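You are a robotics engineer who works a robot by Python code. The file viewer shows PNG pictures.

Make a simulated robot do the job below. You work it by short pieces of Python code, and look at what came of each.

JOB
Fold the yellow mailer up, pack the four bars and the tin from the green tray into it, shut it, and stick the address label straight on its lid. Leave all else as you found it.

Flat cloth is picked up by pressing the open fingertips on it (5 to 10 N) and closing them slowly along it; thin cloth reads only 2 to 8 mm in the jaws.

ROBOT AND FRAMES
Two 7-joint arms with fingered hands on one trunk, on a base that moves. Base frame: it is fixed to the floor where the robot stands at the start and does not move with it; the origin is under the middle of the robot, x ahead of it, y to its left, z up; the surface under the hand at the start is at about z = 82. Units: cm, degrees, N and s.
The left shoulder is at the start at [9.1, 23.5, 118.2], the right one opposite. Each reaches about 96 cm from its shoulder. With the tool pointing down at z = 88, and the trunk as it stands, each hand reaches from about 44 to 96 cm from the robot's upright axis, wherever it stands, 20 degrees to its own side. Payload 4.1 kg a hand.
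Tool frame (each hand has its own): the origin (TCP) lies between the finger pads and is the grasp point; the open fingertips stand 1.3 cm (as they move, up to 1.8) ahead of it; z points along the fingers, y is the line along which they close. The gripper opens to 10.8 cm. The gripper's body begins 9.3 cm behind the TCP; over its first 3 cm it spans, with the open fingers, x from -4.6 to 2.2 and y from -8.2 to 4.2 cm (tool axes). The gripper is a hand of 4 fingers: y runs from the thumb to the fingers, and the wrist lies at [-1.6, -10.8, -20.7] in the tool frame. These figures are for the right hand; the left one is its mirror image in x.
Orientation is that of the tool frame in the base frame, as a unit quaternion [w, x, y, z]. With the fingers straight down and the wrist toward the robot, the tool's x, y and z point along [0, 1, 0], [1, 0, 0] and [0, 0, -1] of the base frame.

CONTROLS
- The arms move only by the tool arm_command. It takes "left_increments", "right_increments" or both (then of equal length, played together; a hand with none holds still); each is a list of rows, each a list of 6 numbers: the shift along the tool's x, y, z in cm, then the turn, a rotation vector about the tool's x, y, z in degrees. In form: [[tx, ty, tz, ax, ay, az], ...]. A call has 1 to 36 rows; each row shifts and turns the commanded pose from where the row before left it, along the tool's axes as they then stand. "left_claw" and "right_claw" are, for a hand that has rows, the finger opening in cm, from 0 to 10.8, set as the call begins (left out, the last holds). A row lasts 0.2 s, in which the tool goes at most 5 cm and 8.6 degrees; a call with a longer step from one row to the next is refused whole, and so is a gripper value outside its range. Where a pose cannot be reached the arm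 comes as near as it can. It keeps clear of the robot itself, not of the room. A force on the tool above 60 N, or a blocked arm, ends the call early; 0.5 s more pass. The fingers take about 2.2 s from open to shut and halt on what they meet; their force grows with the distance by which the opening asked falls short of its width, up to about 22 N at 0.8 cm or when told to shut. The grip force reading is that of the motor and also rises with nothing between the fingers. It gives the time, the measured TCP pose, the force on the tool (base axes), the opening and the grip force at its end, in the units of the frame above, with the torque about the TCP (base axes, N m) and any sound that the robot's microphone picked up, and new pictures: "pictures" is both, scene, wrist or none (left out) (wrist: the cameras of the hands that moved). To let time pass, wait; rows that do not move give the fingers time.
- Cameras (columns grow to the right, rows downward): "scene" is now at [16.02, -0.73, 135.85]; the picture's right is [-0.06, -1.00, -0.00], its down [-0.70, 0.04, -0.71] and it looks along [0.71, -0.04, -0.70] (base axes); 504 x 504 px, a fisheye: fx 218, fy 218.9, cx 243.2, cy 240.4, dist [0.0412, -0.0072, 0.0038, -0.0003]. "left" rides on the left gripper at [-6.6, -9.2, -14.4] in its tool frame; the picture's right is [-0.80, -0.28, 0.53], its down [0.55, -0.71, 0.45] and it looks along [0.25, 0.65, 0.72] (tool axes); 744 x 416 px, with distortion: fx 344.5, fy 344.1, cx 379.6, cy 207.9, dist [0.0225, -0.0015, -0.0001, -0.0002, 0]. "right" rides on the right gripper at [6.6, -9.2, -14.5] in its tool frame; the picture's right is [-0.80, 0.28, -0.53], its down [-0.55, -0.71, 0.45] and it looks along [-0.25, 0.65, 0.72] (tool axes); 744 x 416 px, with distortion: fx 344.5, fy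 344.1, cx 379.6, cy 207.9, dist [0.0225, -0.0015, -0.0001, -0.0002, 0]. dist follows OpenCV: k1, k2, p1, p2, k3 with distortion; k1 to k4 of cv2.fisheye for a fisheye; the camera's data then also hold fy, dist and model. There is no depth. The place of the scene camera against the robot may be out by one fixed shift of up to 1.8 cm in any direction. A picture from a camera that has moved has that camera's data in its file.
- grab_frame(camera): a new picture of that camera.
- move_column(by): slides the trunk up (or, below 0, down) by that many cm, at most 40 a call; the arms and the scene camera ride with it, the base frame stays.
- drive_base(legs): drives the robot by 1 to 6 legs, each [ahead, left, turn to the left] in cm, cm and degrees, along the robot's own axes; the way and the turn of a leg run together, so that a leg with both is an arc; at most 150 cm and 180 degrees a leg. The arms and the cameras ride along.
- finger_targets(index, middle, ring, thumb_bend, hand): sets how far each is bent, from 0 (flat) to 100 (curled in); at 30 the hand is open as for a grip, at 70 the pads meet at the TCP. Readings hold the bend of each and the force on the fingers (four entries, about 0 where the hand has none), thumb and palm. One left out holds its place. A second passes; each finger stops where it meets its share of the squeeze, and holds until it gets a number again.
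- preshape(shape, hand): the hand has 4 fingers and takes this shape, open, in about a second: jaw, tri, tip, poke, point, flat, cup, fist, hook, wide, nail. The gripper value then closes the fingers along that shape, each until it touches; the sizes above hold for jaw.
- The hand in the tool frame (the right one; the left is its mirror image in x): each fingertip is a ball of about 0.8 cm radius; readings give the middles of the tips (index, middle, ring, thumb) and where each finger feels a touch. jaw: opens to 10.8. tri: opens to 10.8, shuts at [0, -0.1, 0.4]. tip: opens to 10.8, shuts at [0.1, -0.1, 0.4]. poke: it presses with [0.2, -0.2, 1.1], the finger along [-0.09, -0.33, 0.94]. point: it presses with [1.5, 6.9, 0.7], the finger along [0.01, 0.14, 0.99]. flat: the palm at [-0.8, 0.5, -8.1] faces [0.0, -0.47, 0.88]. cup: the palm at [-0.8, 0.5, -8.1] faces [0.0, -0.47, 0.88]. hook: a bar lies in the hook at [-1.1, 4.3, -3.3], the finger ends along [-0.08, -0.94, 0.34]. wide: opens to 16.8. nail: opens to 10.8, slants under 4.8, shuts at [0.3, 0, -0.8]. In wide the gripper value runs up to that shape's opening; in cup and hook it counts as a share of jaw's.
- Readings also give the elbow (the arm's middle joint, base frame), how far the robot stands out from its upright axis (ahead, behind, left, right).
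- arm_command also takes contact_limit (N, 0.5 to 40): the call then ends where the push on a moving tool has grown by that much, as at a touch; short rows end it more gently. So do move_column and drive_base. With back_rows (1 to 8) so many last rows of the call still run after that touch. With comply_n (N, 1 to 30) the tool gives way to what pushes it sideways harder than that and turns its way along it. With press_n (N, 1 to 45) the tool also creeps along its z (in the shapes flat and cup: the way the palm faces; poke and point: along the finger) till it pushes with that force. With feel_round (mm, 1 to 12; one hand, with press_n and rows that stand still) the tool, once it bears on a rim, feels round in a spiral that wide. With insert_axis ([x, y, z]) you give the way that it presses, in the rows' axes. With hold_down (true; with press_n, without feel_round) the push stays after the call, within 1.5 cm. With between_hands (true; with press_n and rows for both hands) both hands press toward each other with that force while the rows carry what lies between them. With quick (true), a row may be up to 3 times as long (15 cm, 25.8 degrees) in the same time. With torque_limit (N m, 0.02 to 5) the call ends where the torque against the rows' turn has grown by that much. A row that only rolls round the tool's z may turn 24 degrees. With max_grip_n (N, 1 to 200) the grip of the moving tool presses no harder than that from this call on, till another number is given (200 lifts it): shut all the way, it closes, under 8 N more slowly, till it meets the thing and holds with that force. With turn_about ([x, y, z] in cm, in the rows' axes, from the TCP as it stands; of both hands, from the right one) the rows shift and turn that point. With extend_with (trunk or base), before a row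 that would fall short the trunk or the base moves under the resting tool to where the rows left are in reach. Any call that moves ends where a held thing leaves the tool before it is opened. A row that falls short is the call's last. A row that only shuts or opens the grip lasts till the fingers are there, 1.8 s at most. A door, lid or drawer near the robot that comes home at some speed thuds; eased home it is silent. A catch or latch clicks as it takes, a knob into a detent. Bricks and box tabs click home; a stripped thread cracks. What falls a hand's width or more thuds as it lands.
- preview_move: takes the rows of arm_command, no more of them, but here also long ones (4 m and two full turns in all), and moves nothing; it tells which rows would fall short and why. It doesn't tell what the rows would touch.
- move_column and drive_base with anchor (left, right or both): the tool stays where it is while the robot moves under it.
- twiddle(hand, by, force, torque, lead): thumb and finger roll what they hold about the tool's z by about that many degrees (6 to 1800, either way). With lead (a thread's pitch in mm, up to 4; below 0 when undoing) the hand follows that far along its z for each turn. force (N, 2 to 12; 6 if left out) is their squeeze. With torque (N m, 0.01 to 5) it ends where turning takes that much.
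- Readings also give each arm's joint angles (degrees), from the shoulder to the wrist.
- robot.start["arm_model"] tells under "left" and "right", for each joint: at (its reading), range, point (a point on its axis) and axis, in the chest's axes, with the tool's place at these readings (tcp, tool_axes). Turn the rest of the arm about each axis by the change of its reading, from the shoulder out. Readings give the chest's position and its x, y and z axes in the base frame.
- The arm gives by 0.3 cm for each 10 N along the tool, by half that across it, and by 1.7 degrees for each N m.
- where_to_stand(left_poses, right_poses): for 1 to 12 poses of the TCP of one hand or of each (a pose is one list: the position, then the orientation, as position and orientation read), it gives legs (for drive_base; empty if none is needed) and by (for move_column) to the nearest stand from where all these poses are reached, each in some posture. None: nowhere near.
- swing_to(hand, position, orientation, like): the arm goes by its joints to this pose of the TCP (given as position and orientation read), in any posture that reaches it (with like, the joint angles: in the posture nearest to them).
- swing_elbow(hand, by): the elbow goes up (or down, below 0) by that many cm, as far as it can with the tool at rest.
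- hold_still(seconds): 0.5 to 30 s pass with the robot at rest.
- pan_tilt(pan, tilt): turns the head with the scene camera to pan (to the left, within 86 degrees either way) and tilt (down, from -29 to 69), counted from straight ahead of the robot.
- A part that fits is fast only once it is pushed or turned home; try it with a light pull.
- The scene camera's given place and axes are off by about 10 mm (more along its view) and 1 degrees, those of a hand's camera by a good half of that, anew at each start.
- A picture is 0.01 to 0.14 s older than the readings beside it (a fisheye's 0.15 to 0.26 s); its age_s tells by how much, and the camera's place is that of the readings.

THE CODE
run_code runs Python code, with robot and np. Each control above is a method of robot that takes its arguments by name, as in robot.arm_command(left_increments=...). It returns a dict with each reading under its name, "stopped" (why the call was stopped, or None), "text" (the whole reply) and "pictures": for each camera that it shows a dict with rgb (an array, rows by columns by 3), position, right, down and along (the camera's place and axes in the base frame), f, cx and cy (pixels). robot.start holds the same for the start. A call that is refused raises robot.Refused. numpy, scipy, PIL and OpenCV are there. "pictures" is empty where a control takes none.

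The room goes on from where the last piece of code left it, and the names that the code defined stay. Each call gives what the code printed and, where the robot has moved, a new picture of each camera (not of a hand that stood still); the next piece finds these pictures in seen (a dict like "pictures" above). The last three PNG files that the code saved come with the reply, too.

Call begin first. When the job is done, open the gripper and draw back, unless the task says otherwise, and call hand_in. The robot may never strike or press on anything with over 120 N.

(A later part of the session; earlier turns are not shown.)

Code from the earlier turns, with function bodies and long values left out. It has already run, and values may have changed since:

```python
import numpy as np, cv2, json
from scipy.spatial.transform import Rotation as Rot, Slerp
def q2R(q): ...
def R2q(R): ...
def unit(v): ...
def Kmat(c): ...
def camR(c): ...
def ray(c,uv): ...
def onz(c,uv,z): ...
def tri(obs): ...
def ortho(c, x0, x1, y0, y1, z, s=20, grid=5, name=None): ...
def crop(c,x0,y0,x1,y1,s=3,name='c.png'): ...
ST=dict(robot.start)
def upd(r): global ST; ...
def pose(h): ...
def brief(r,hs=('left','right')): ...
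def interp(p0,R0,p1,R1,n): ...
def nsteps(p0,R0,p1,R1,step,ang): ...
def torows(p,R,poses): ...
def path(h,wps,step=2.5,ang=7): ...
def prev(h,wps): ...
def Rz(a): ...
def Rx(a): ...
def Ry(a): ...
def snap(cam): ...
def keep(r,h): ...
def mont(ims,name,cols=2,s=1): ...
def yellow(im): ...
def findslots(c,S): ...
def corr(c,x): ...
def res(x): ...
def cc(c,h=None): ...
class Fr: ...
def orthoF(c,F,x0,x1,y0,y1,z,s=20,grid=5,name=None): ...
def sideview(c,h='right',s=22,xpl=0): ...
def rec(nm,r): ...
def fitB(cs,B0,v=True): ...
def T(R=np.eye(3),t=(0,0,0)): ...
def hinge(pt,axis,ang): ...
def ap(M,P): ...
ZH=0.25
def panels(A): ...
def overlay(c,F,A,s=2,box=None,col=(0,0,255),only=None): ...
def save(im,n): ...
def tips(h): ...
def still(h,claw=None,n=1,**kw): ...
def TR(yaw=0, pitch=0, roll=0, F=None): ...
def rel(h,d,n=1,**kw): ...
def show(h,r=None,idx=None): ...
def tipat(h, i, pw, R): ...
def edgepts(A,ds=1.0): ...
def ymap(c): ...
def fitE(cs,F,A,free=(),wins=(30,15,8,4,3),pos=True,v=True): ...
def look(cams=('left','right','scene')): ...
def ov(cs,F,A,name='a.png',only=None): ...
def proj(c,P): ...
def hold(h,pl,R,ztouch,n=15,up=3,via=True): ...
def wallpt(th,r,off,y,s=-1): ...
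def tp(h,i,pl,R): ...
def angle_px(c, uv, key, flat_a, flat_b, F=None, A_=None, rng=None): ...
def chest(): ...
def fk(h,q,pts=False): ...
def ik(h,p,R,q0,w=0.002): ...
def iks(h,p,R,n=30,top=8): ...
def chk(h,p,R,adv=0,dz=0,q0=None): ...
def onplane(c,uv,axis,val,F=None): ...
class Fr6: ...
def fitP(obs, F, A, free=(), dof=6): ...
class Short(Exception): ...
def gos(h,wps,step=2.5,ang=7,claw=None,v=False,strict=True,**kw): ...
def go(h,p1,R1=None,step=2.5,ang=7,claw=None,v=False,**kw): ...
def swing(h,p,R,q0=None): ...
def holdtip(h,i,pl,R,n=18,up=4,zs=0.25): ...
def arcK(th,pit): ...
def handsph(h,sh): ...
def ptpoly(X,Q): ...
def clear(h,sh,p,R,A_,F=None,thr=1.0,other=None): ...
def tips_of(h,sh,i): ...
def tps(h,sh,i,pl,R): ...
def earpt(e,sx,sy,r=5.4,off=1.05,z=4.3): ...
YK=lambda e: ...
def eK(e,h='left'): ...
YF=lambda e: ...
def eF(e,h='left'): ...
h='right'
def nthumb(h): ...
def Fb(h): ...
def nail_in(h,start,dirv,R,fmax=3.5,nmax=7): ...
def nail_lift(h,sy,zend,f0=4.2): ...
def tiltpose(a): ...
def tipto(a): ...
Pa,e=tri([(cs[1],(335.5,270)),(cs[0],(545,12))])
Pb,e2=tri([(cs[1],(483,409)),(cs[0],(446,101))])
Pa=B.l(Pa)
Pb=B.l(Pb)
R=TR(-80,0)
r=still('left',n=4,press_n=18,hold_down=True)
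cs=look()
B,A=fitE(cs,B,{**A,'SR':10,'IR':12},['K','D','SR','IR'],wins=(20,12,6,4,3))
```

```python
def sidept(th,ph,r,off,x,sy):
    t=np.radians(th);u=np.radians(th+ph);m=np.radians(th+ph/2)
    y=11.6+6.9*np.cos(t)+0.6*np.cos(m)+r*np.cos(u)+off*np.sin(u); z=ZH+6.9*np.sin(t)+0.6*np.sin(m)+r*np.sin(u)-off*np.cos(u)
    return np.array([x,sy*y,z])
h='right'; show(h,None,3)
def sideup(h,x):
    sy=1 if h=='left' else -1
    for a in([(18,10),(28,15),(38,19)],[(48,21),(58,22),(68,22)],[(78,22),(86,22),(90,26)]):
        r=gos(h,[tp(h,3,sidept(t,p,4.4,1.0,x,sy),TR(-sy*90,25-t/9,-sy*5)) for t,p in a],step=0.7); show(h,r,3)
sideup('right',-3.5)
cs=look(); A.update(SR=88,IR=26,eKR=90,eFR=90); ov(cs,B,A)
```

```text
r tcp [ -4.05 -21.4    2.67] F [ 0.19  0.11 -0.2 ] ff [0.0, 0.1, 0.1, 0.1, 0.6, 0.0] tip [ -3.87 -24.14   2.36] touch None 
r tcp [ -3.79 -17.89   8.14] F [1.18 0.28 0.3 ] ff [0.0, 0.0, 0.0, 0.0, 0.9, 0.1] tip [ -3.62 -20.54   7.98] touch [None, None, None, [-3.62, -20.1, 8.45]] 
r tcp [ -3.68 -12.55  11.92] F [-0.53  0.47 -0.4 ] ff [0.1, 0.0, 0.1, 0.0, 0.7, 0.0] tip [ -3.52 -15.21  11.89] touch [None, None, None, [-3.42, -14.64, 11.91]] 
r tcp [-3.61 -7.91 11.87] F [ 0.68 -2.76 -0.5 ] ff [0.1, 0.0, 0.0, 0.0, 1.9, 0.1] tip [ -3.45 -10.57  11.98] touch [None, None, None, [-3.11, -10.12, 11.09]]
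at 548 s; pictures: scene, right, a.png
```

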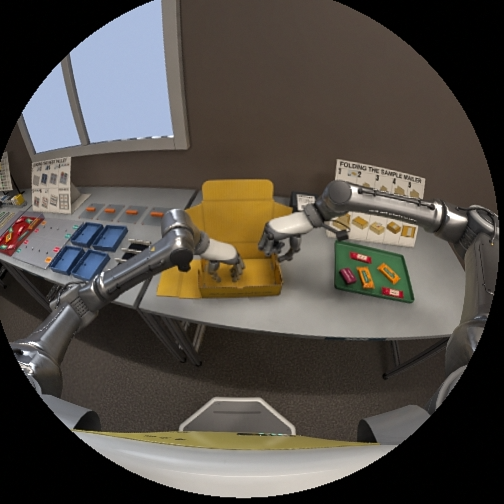

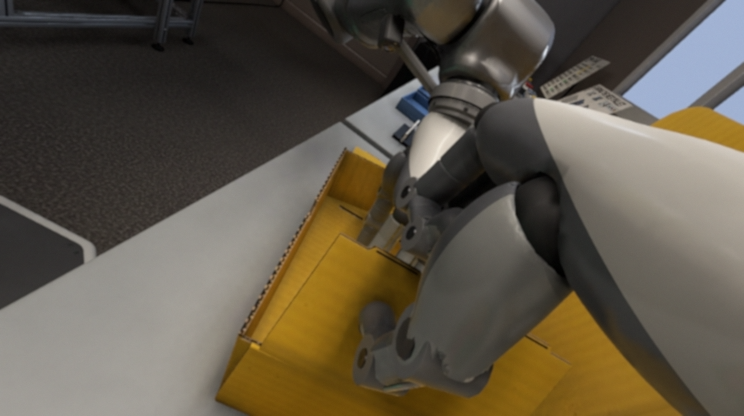

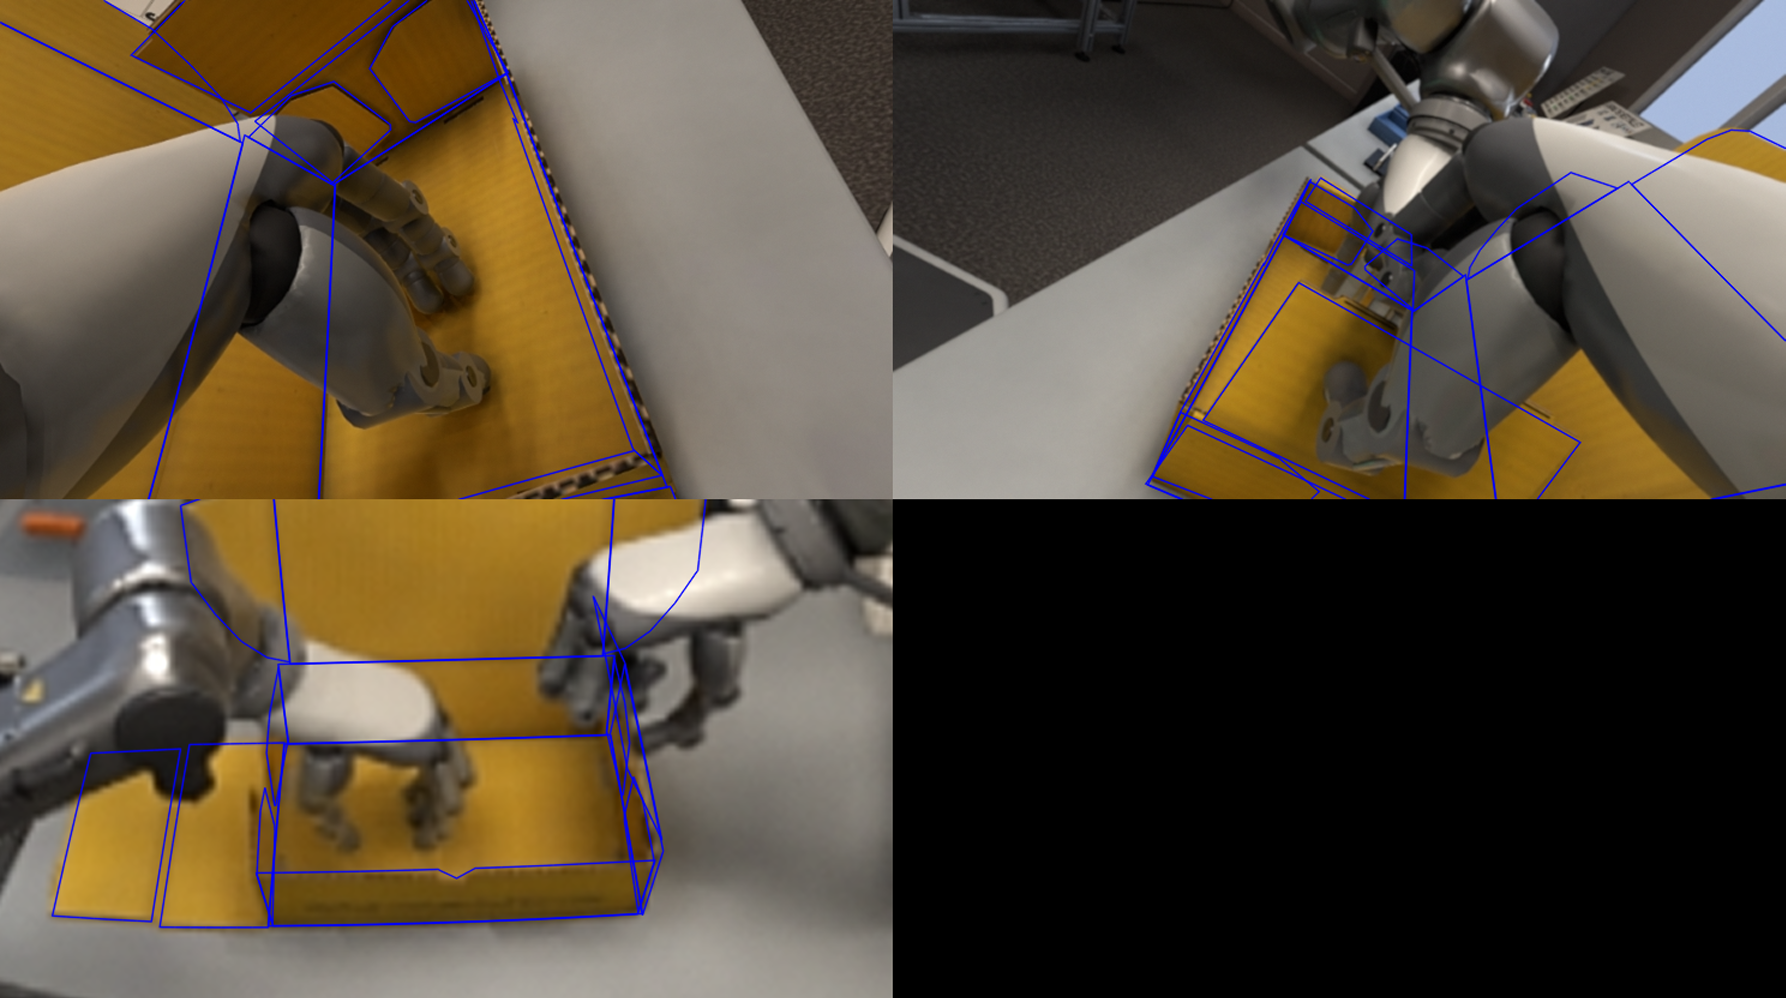

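```python
R=TR(90,15,5)
for a in([40,52],[64,76],[86]):
    r=gos(h,[tp(h,3,sidept(90,p,4.2,1.0,-3.5,-1),R) for p in a],step=0.6); show(h,r,3)
cs0=look()
r=gos(h,[tp(h,3,sidept(t,p,4.2,1.0,-3.5,-1),R) for t,p in[(88,65),(80,45),(65,30),(48,25)]],step=1)
r=gos(h,[tp(h,3,[-3.5,-25,12],R)],step=1.5)
r=gos(h,[tp(h,3,[-2,-25,20],TR(80,5))],step=2)
cs=look(); B,A=fitE(cs,B,{**A,'SR':55,'IR':40},['SR','IR'],wins=(25,12,6,4,3))
mont([overlay(cs0[0],B,{**A,'SR':88,'IR':86},s=1),overlay(cs0[1],B,{**A,'SR':88,'IR':86},s=1),overlay(cs[0],B,A,s=1),overlay(cs[1],B,A,s=1)],'a.png',s=1.2)
```

```text
r tcp [-3.72 -5.9  11.02] F [ 0.06 -2.4   0.9 ] ff [0.0, 0.0, 0.1, 0.0, 2.6, 0.0] tip [-3.56 -8.55 11.13] touch [None, None, None, [-3.13, -8.11, 10.28]] 
r tcp [-3.5  -4.77  9.57] F [ 0.22 -1.89  2.3 ] ff [0.0, 0.1, 0.0, 0.1, 2.6, 0.0] tip [-3.33 -7.62  9.71] touch [None, None, None, [-3.45, -6.97, 8.89]] 
r tcp [-3.77 -4.13  8.67] F [-0.63 -1.14  2.7 ] ff [0.0, 0.0, 0.1, 0.1, 2.5, 0.0] tip [-3.59 -6.83  8.86] touch [None, None, None, [-4.14, -6.37, 7.97]] 
Fr(62.58,6.81,82.00,-3.92) {'SR': np.float64(55.7), 'IR': np.float64(34.5)} n [13, 64, 111] med 0.35
at 558 s; pictures: scene, right, a.png
```

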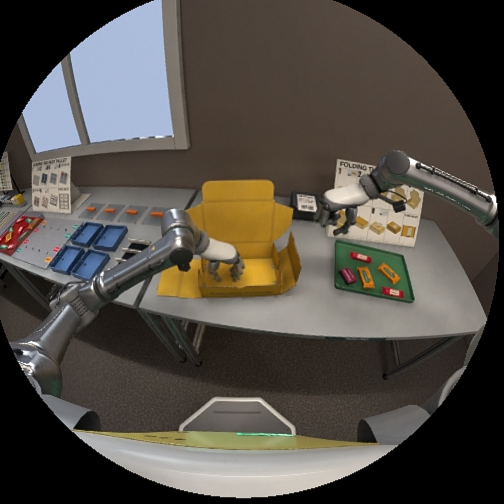

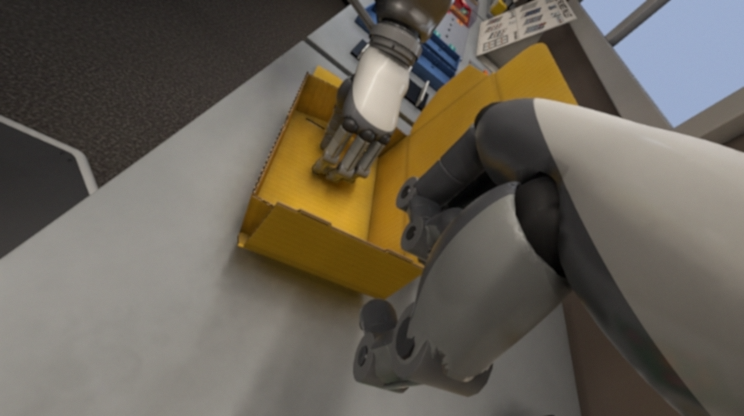

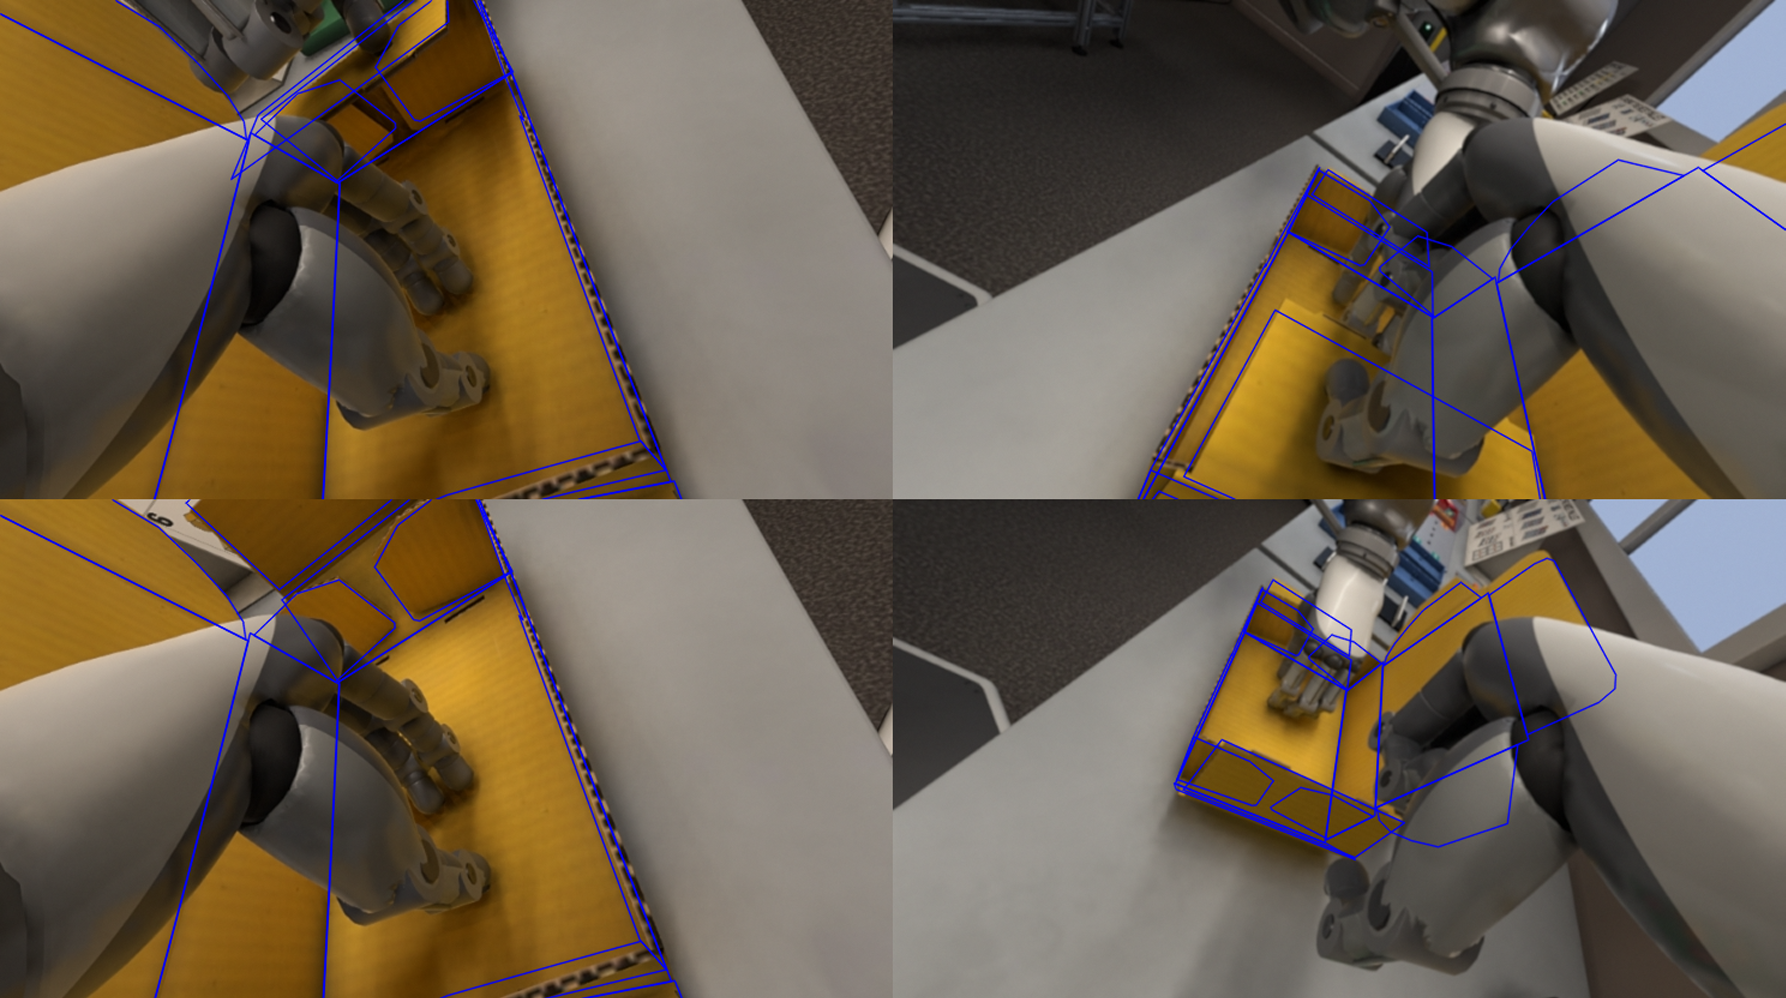

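```python
def jawpose(h,fing,w,pitch,x=-1.0):
    sy=1 if h=='left' else -1
    R=TR(-sy*90,pitch); f=np.array([x,fing[1],fing[2]])
    return (B.w(f)-R@np.array([0,w/2+0.8,0.4]),R)
def rollplan(h,r=4.4):
    sy=1 if h=='left' else -1; out=[]
    for ph,pit in[(100,19),(112,17),(124,14),(136,10),(148,6),(160,3),(171,1)]:
        f=sidept(90,ph,r,0.95,0,sy); w=(12.6-abs(f[1]))/np.cos(np.radians(pit))-1.6
        out.append((ph,w,jawpose(h,f,w,pit)))
    return out
def roll1(h):
    sy=1 if h=='left' else -1
    upd(robot.preshape(shape='jaw',hand=h)); still(h,4.6,3)
    gos(h,[jawpose(h,[0,sy*20,15],4.6,20),jawpose(h,[0,sy*18.7,11],4.6,20)],step=1.5)
    for a in([(56,34),(68,36),(80,40)],[(89,48),(90,62),(90,76),(90,88)]):
        r=gos(h,[jawpose(h,sidept(t,p,4.4,1.0,0,sy),4.6,20) for t,p in a],step=0.6); show(h,r)
def roll2(h,sl):
    for ph,w,P in rollplan(h)[sl]:
        r=gos(h,[P],step=0.35,ang=2,claw=round(w,2)); print(ph,round(w,1),r[h+'_opening'],end=' '); show(h,r)
        if max(ST[h+'_finger forces'])>12: print('high force'); break
for ph,w,P in rollplan(h): print(ph,round(w,1),B.l(P[0]),clear(h,'jaw5' if w>2.5 else 'jaw0',*P,{**A,'SR':90,'IR':ph},other=('jaw5',),thr=0.5))
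roll1(h); roll2(h,slice(0,3))
```

```text
100 4.7 [-1.   -9.75  7.06] SR:t3 0.3 | IR:m3 0.1,i3 0.1,r3 0.4
112 4.6 [-1.   -9.75  6.19] SR:t3 0.3 | IR:m3 0.1,i3 0.1,r3 0.4
124 4.3 [-1.   -9.84  5.44] SR:t3 0.5 | IR:m3 0.2,i3 0.3 | hands:m2-m1 3.9
136 3.8 [ -1.   -10.02   4.8 ] IR:m3 0.5 | hands:m2-m1 3.7
148 3.1 [ -1.   -10.28   4.24] hands:m2-m1 3.6
160 2.4 [ -1.   -10.63   3.74] eFR:t3 -0.7,t2 0.1,i3 0.3 | eKR:r3 0.2,m3 0.4 | SR:t3 -0.8,t2 -0.2,m3 0.4 | IR:m3 -0.7,i2 -0.5,i3 -0.5
171 1.6 [ -1.   -10.99   3.37] eFR:t3 -0.7,i3 -0.1,m3 0.0 | eKR:r3 -0.2,m3 0.1 | SR:t3 -0.8,m3 0.0,r3 0.1 | IR:i3 -0.7,r3 -0.7,m3 -0.6
r tcp [ -0.92 -14.48  11.4 ] F [-1.22  0.22  0.3 ] ff [0.1, 0.5, 0.0, 0.1, 0.0, 0.0] tip  touch [None, [-0.05, -9.8, 13.2], None, None] 
r tcp [-0.9  -9.92  8.  ] F [-0.4  -0.03  2.3 ] ff [0.1, 2.6, 0.0, 0.0, 0.0, 0.0] tip  touch [None, [0.28, -6.76, 7.73], None, None] 
100 4.7 4.77 r tcp [-1.09 -9.65  7.11] F [ 0.31 -1.58  1.9 ] ff [0.0, 2.6, 0.0, 0.1, 0.0, 0.1] tip  touch [None, [0.01, -6.37, 6.95], None, None] 
112 4.6 4.64 r tcp [-1.08 -9.71  6.22] F [0.56 0.64 3.7 ] ff [0.1, 3.2, 0.0, 0.0, 0.1, 0.0] tip  touch [None, [-0.17, -6.49, 5.76], None, None] 
124 4.3 4.22 r tcp [-1.12 -9.89  5.45] F [-1.02  1.73  2.1 ] ff [0.0, 2.5, 0.0, 0.0, 0.1, 0.0] tip  touch [None, [-0.39, -6.86, 4.87], None, None]
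at 573 s; pictures: scene, right
```

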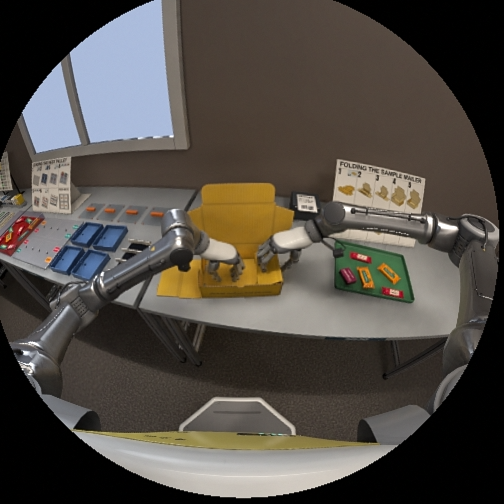

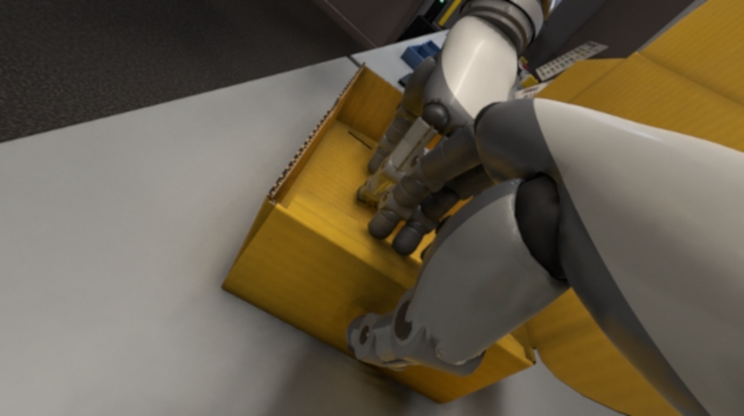

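```python
roll2(h,slice(3,7))
cs0=look()
r=still(h,0,n=5); show(h,r); print(r['right_opening']); print([l for l in r['text'].split('\n') if not l.startswith(('left_','right_'))])
cs=look(); mont([cs0[0],cs[0]],'a.png')
```

```text
136 3.8 3.75 r tcp [ -1.02 -10.04   4.69] F [-0.85  0.64  3.6 ] ff [1.1, 1.3, 0.5, 0.0, 1.9, 0.0] tip  touch [[-1.84, -7.9, 4.36], [-0.31, -7.59, 4.17], [1.61, -8.1, 4.67], [-0.88, -11.48, 3.99]] 
148 3.1 3.16 r tcp [ -0.84 -10.4    4.28] F [-0.86 -0.56  1.9 ] ff [2.2, 0.7, 0.6, 0.0, 3.5, 0.0] tip  touch [[-1.81, -8.6, 3.71], [0.13, -8.64, 3.71], [1.87, -8.8, 4.03], [-0.72, -11.46, 3.84]] 
160 2.4 2.56 r tcp [ -0.88 -10.7    3.9 ] F [ 2.03 -3.27  7.2 ] ff [4.7, 1.8, 1.2, 0.0, 9.9, 0.1] tip  touch [[-1.64, -9.38, 3.47], [0.14, -9.41, 3.54], [1.8, -9.53, 3.89], [-0.84, -11.59, 3.66]] 
171 1.6 2.33 r tcp [ -0.87 -10.68   3.86] F [ 1.51 -0.1  16.3 ] ff [12.9, 5.3, 3.4, 0.0, 18.7, 0.0] tip  touch [[-1.67, -9.39, 3.31], [-0.02, -9.37, 3.46], [1.83, -9.42, 3.83], [-0.88, -11.59, 3.57]] 
high force
r tcp [ -0.85 -10.68   3.86] F [ 0.94  0.87 17.  ] ff [12.3, 5.2, 3.5, 0.1, 18.3, 0.0] tip  touch [[-1.71, -9.4, 3.36], [0.02, -9.33, 3.37], [1.9, -9.47, 3.82], [-0.83, -11.58, 3.67]] 
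2.28
['time_s: 578.5', "right joints allow a turn about the tool's z of: [10.0, -170.0]", 'trunk travel left (down, up): [-67.9, 26.1]', 'robot x, y, heading: [6.97, 14.21, -5.9]', 'stands out: [62.9, 28.9, 48.5, 56.1]', 'chest position: [7.04, 14.22, 117.08]', 'chest axes: [[0.9942, -0.1073, -0.0014], [0.1073, 0.9942, 0.0002], [0.0014, -0.0004, 1.0]]', 'head pan, tilt: [0.1, 44.0]']
at 578 s; pictures: scene, right, a.png
```

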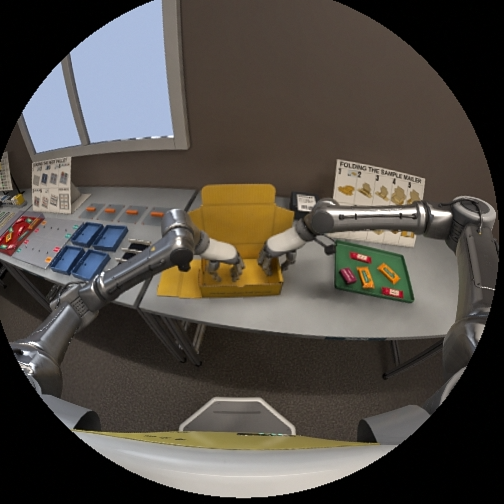

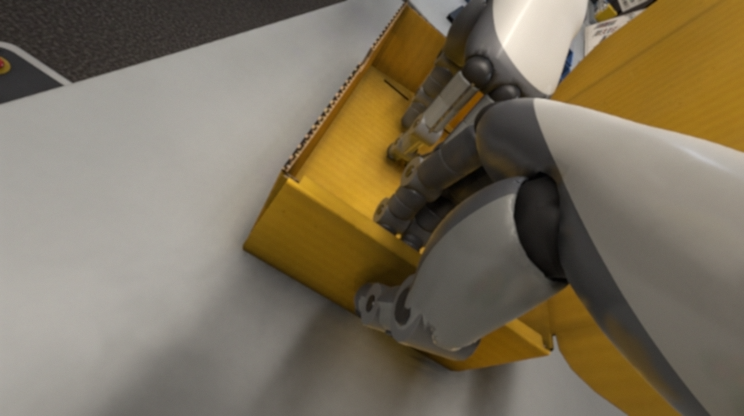

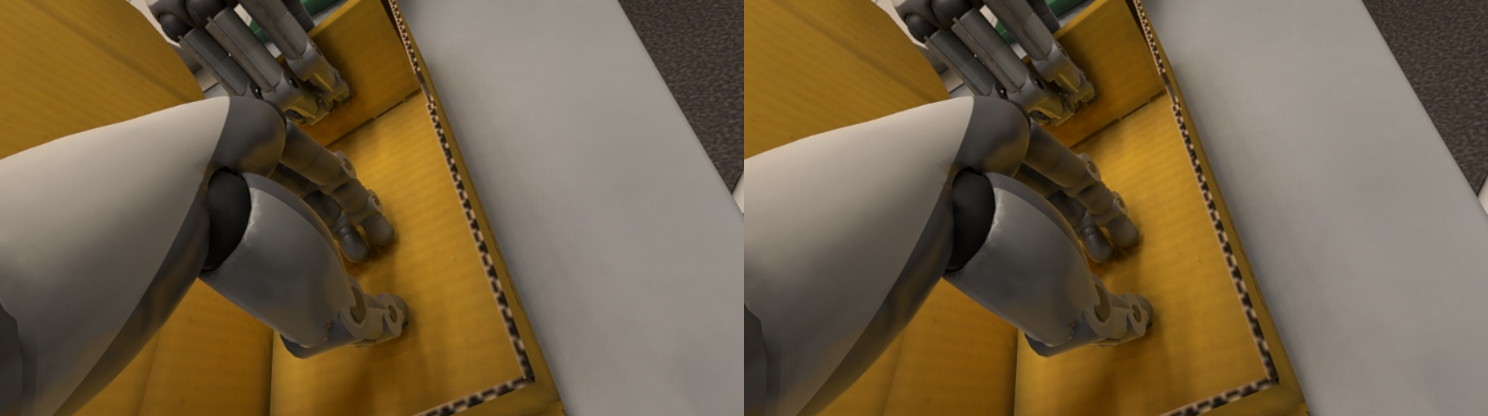

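```python
def extra(r):
    for l in r['text'].split('\n'):
        if l.strip() and not l.startswith(('left_','right_','time_s','trunk travel','robot x','stands out','chest ','head pan','right joints','left joints')): print('   >>',l[:200])
for i in range(5):
    r=rel(h,[0,0,0.15],2); print(r['right_opening'],end=' '); show(h,r); extra(r)
    if Fb(h)[2]<0 or r['right_opening']<1.0: break
```

```text
2.28 r tcp [ -0.87 -10.7    3.87] F [ 3.92  1.27 13.3 ] ff [12.2, 5.0, 3.5, 0.0, 17.9, 0.0] tip  touch [[-1.77, -9.39, 3.35], [0.04, -9.38, 3.38], [1.83, -9.45, 3.87], [-0.93, -11.6, 3.66]] 
2.26 r tcp [ -0.86 -10.75   3.9 ] F [ 2.06 -0.86  7.1 ] ff [10.4, 4.0, 3.0, 0.1, 16.5, 0.0] tip  touch [[-1.65, -9.47, 3.39], [0.01, -9.48, 3.48], [1.84, -9.67, 3.83], [-0.87, -11.69, 3.72]] 
2.24 r tcp [ -0.89 -10.75   3.89] F [2.8  1.49 9.8 ] ff [11.2, 4.8, 3.3, 0.0, 15.8, 0.0] tip  touch [[-1.81, -9.45, 3.47], [0.05, -9.54, 3.39], [1.78, -9.59, 3.84], [-0.9, -11.65, 3.86]] 
2.19 r tcp [ -0.94 -10.76   3.94] F [5.33 1.27 4.3 ] ff [10.4, 4.5, 2.8, 0.0, 15.9, 0.0] tip  touch [[-1.86, -9.56, 3.39], [0.06, -9.58, 3.48], [1.83, -9.65, 3.87], [-0.9, -11.65, 3.68]] 
2.2 r tcp [ -1.09 -10.76   3.91] F [3.85 0.86 1.7 ] ff [10.1, 4.3, 2.8, 0.0, 15.5, 0.0] tip  touch [[-2.11, -9.5, 3.45], [-0.08, -9.55, 3.44], [1.66, -9.62, 3.82], [-1.08, -11.67, 3.73]]
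at 583 s; pictures: scene, left
```

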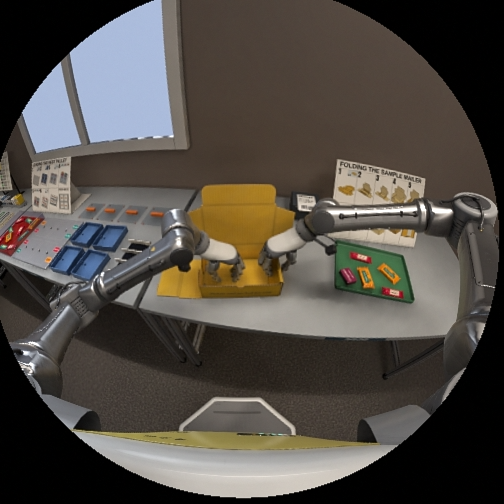

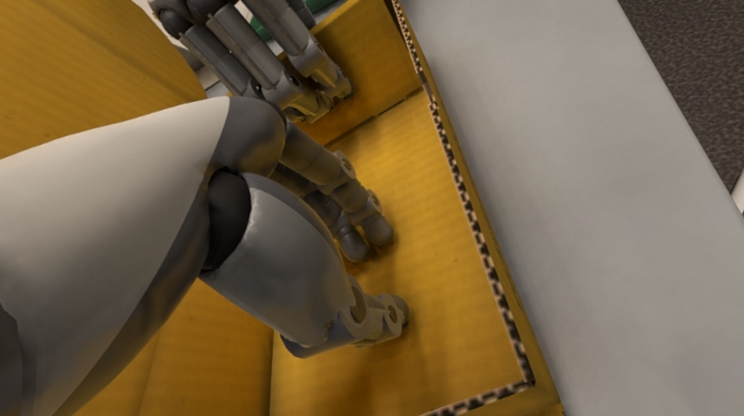

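```python
cs=look(); B,A=fitE(cs,B,{**A,'SR':90,'IR':157,'K':86},['K','D'],wins=(10,6,4,3))
crop(cs[0],260,0,480,180,7,'a.png')
print(onplane(cs[0],[(422,89),(377,116),(330,143)],2,0.3))
save(overlay(cs[0],B,A,s=7,box=(260,0,480,180),only=['floor','SR','IR','F']),'b.png')
```

```text
Fr(62.90,6.96,82.00,-3.97) {'K': np.float64(91.7), 'D': np.float64(-8.6)} n [7, 39, 76] med 0.42
[[-6.8  -8.82  0.3 ]
 [-2.92 -8.83  0.3 ]
 [ 1.63 -8.97  0.3 ]]
at 583 s; pictures: a.png, b.png
```

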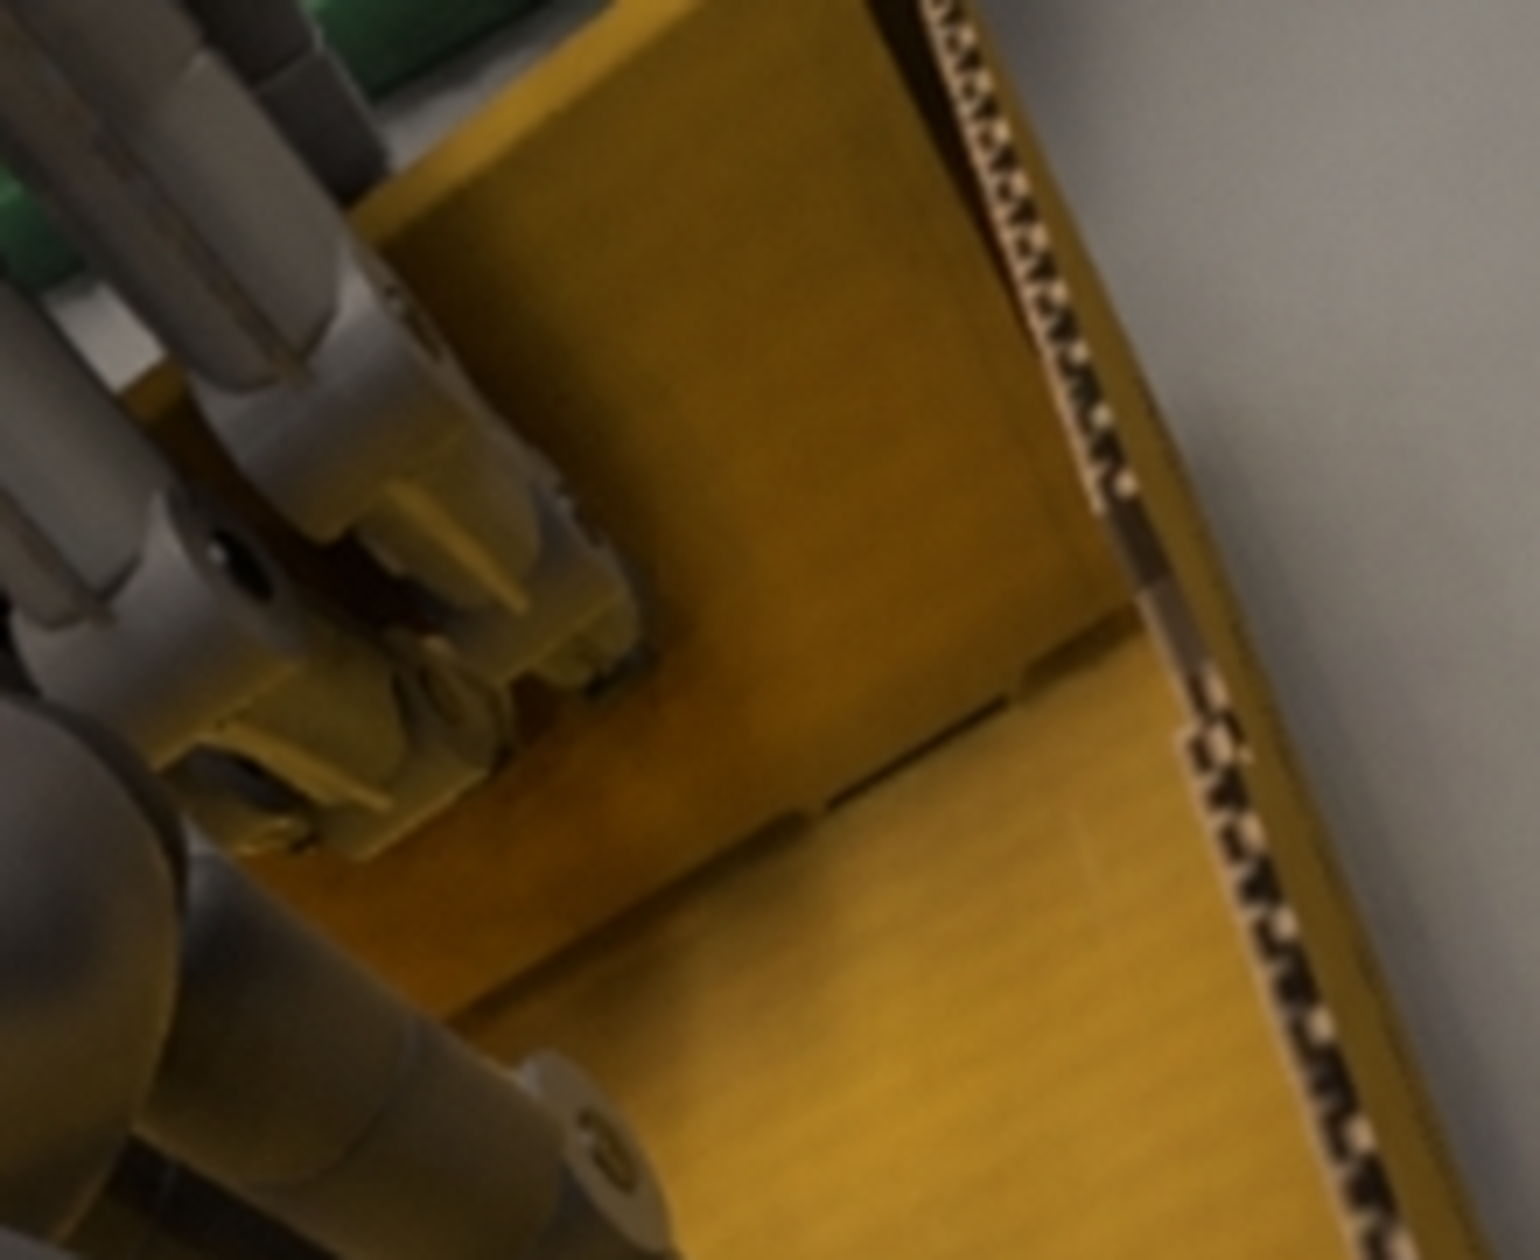

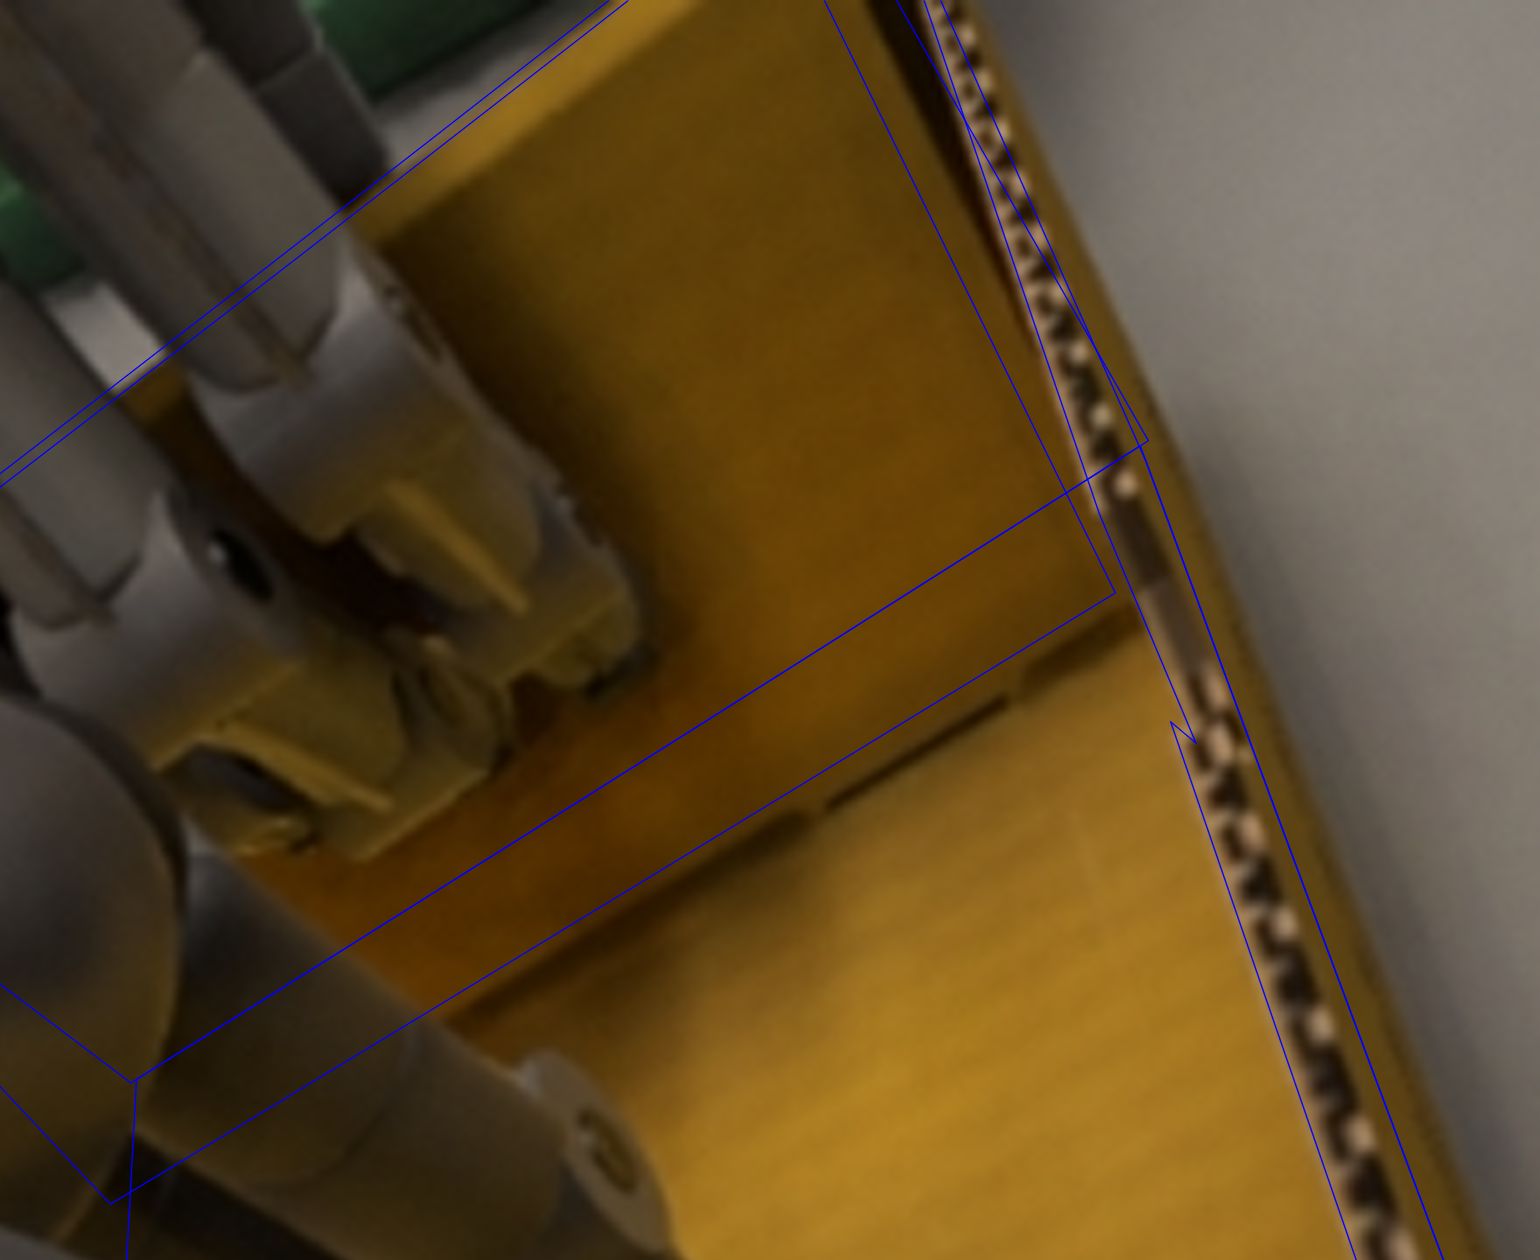

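```python
def pivot(h,pl,axis,ang,d=(0,0,0),**kw):
    p,R=pose(h); c=B.w(pl); Rr=Rot.from_rotvec(np.radians(ang)*(B.R@unit(axis))).as_matrix()
    return go(h,c+Rr@(p-c)+B.R@np.array(d,float),Rr@R,**kw)
show(h)
for i in range(4):
    t=B.l(tips(h))[3]
    r=pivot(h,t+[0,0.8,0],(1,0,0),3.5,d=(0.05,0,0.03),step=0.3,ang=1.2); print(r['right_opening'],end=' '); show(h,r); extra(r)
    if r['right_opening']<1.0: break
```

```text
r tcp [ -1.38 -10.93   3.91] F [3.85 0.87 1.7 ] ff [10.1, 4.3, 2.8, 0.0, 15.5, 0.0] tip  touch None 
Traceback (most recent call last):
  File "code80", line 8, in <module>
    r=pivot(h,t+[0,0.8,0],(1,0,0),3.5,d=(0.05,0,0.03),step=0.3,ang=1.2); print(r['right_opening'],end=' '); show(h,r); extra(r)
TypeError: pivot() got multiple values for argument 'ang'
at 583 s; pictures: none, as the robot has not moved
```

```python
def pivot(h,pl,axis,deg,d=(0,0,0),**kw):
    p,R=pose(h); c=B.w(pl); Rr=Rot.from_rotvec(np.radians(deg)*(B.R@unit(axis))).as_matrix()
    return go(h,c+Rr@(p-c)+B.R@np.array(d,float),Rr@R,**kw)
for i in range(4):
    t=B.l(tips(h))[3]
    r=pivot(h,t+[0,0.8,0],(1,0,0),3.5,d=(0.05,0,0.03),step=0.3,ang=1.2); print(r['right_opening'],end=' '); show(h,r); extra(r)
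    if r['right_opening']<1.0: break
```

```text
2.11 r tcp [ -1.23 -10.94   3.98] F [ 3.21 -0.08  2.  ] ff [8.9, 3.9, 2.8, 0.0, 15.7, 0.0] tip  touch [[-2.19, -9.7, 3.56], [-0.22, -9.77, 3.57], [1.46, -9.86, 3.95], [-1.25, -11.74, 3.66]] 
2.09 r tcp [ -1.2  -10.98   3.84] F [-0.54 -0.94  2.  ] ff [8.1, 3.6, 3.2, 0.0, 17.0, 0.1] tip  touch [[-2.1, -9.68, 3.53], [-0.27, -9.68, 3.54], [1.48, -9.89, 3.91], [-1.18, -11.71, 3.48]] 
2.04 r tcp [ -1.28 -11.09   3.9 ] F [-1.56 -2.11  0.5 ] ff [7.3, 3.2, 2.6, 0.0, 16.2, 0.1] tip  touch [[-2.16, -9.91, 3.71], [-0.38, -9.92, 3.74], [1.41, -10.0, 4.14], [-1.28, -11.82, 3.62]] 
1.98 r tcp [ -1.26 -11.12   3.93] F [-2.02 -4.15  0.4 ] ff [6.9, 2.7, 2.6, 0.0, 17.0, 0.0] tip  touch [[-2.21, -9.95, 3.77], [-0.36, -9.96, 3.82], [1.46, -10.01, 4.18], [-1.23, -11.8, 3.51]]
at 588 s; pictures: scene, right
```

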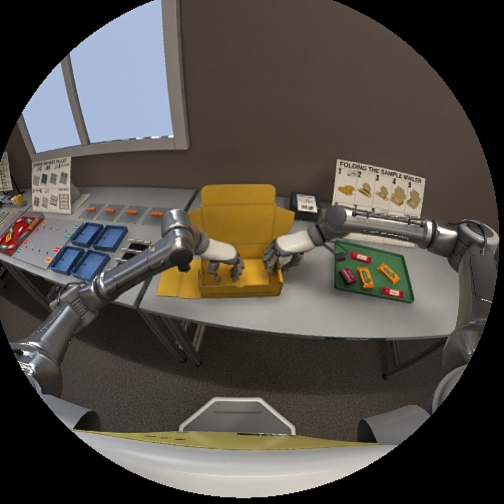

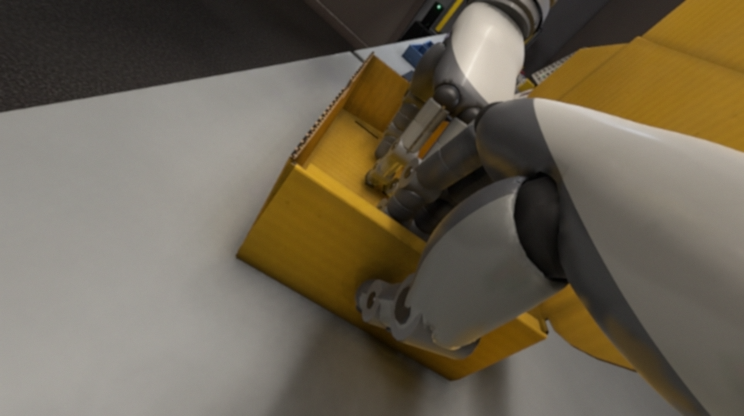

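```python
r=still(h,2.7,n=2); show(h,r)
r=go(h,B.w([-1.2,-10.45,3.6]),TR(90,-4),step=0.3,ang=3); show(h,r); print(r['right_opening'])
r=go(h,B.w([-1.2,-10.2,1.9]),TR(90,-4),step=0.3,claw=3.3,contact_limit=8); show(h,r); print(r['right_opening'])
c0=snap('left')
r=still(h,0,n=6,max_grip_n=200); print(r['right_opening'],r['right_gripper_force'],end=' '); show(h,r); extra(r)
```

```text
r tcp [ -1.29 -11.04   3.92] F [0.06 0.61 1.3 ] ff [0.3, 0.7, 0.7, 0.0, 0.0, 0.0] tip  touch [None, [-0.35, -9.55, 3.77], [1.41, -9.61, 4.24], None] 
r tcp [ -1.15 -10.5    3.58] F [0.2  1.42 1.  ] ff [0.5, 0.4, 0.0, 0.0, 0.1, 0.0] tip  touch [[-2.03, -9.0, 2.69], [-0.11, -9.09, 2.75], None, None] 
2.63
r tcp [ -1.28 -10.11   1.85] F [ 0.43 -0.47  0.8 ] ff [0.2, 0.4, 0.0, 0.0, 0.2, 0.0] tip  touch [None, [-0.33, -8.4, 0.93], None, None] 
3.19
1.85 21.8 r tcp [ -1.16 -10.55   1.75] F [ 0.97 -8.25 -0.4 ] ff [6.8, 2.5, 1.3, 0.0, 19.5, 0.0] tip  touch [[-1.99, -9.54, 1.13], [-0.1, -9.57, 1.24], [1.53, -9.78, 1.58], [-1.1, -11.74, 1.62]]
at 595 s; pictures: scene, right
```

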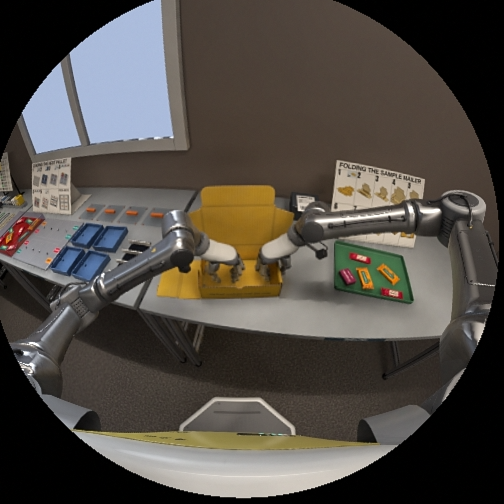

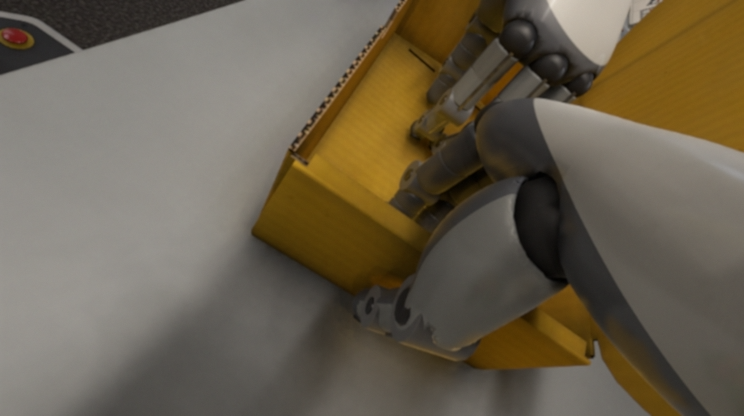

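```python
for i in range(8):
    r=rel(h,[0,-0.17,0.0],2); print(r['right_opening'],end=' '); show(h,r); extra(r)
    if r['right_opening']<0.95 or Fb(h)[1]>8: break
show('left',r)
```

```text
1.8 r tcp [ -1.17 -10.59   1.77] F [ 1.25 -6.43  0.2 ] ff [6.4, 2.2, 1.3, 0.1, 17.1, 0.0] tip  touch [[-1.98, -9.74, 1.22], [-0.12, -9.77, 1.3], [1.54, -9.85, 1.57], [-1.23, -11.72, 1.69]] 
1.68 r tcp [ -1.27 -10.7    1.74] F [ 1.76 -5.19 -0.6 ] ff [6.5, 2.8, 1.1, 0.0, 16.6, 0.1] tip  touch [[-2.14, -9.89, 1.25], [-0.31, -9.95, 1.31], [1.47, -9.99, 1.73], [-1.24, -11.69, 1.61]] 
1.22 r tcp [ -1.13 -10.97   1.77] F [ 1.33 -6.22 -1.6 ] ff [5.8, 2.4, 0.6, 0.0, 15.7, 0.1] tip  touch [[-1.91, -10.46, 1.32], [-0.19, -10.49, 1.36], [1.59, -10.43, 1.81], [-1.19, -11.67, 1.62]] 
0.87 r tcp [ -1.12 -11.05   1.73] F [ 1.54 -4.81  0.6 ] ff [6.9, 3.3, 1.4, 0.0, 16.8, 0.0] tip  touch [[-1.94, -10.63, 1.3], [-0.16, -10.6, 1.38], [1.63, -10.56, 1.85], [-1.28, -11.49, 1.52]] 
l tcp [-1.79  4.28  1.6 ] F [-2.24  1.95 18.5 ] ff [3.4, 0.0, 0.0, 0.0, 15.4, 0.0] tip  touch [[-2.62, 1.74, 0.34], None, None, [-2.42, 6.91, 0.31]]
at 599 s; pictures: scene, right
```

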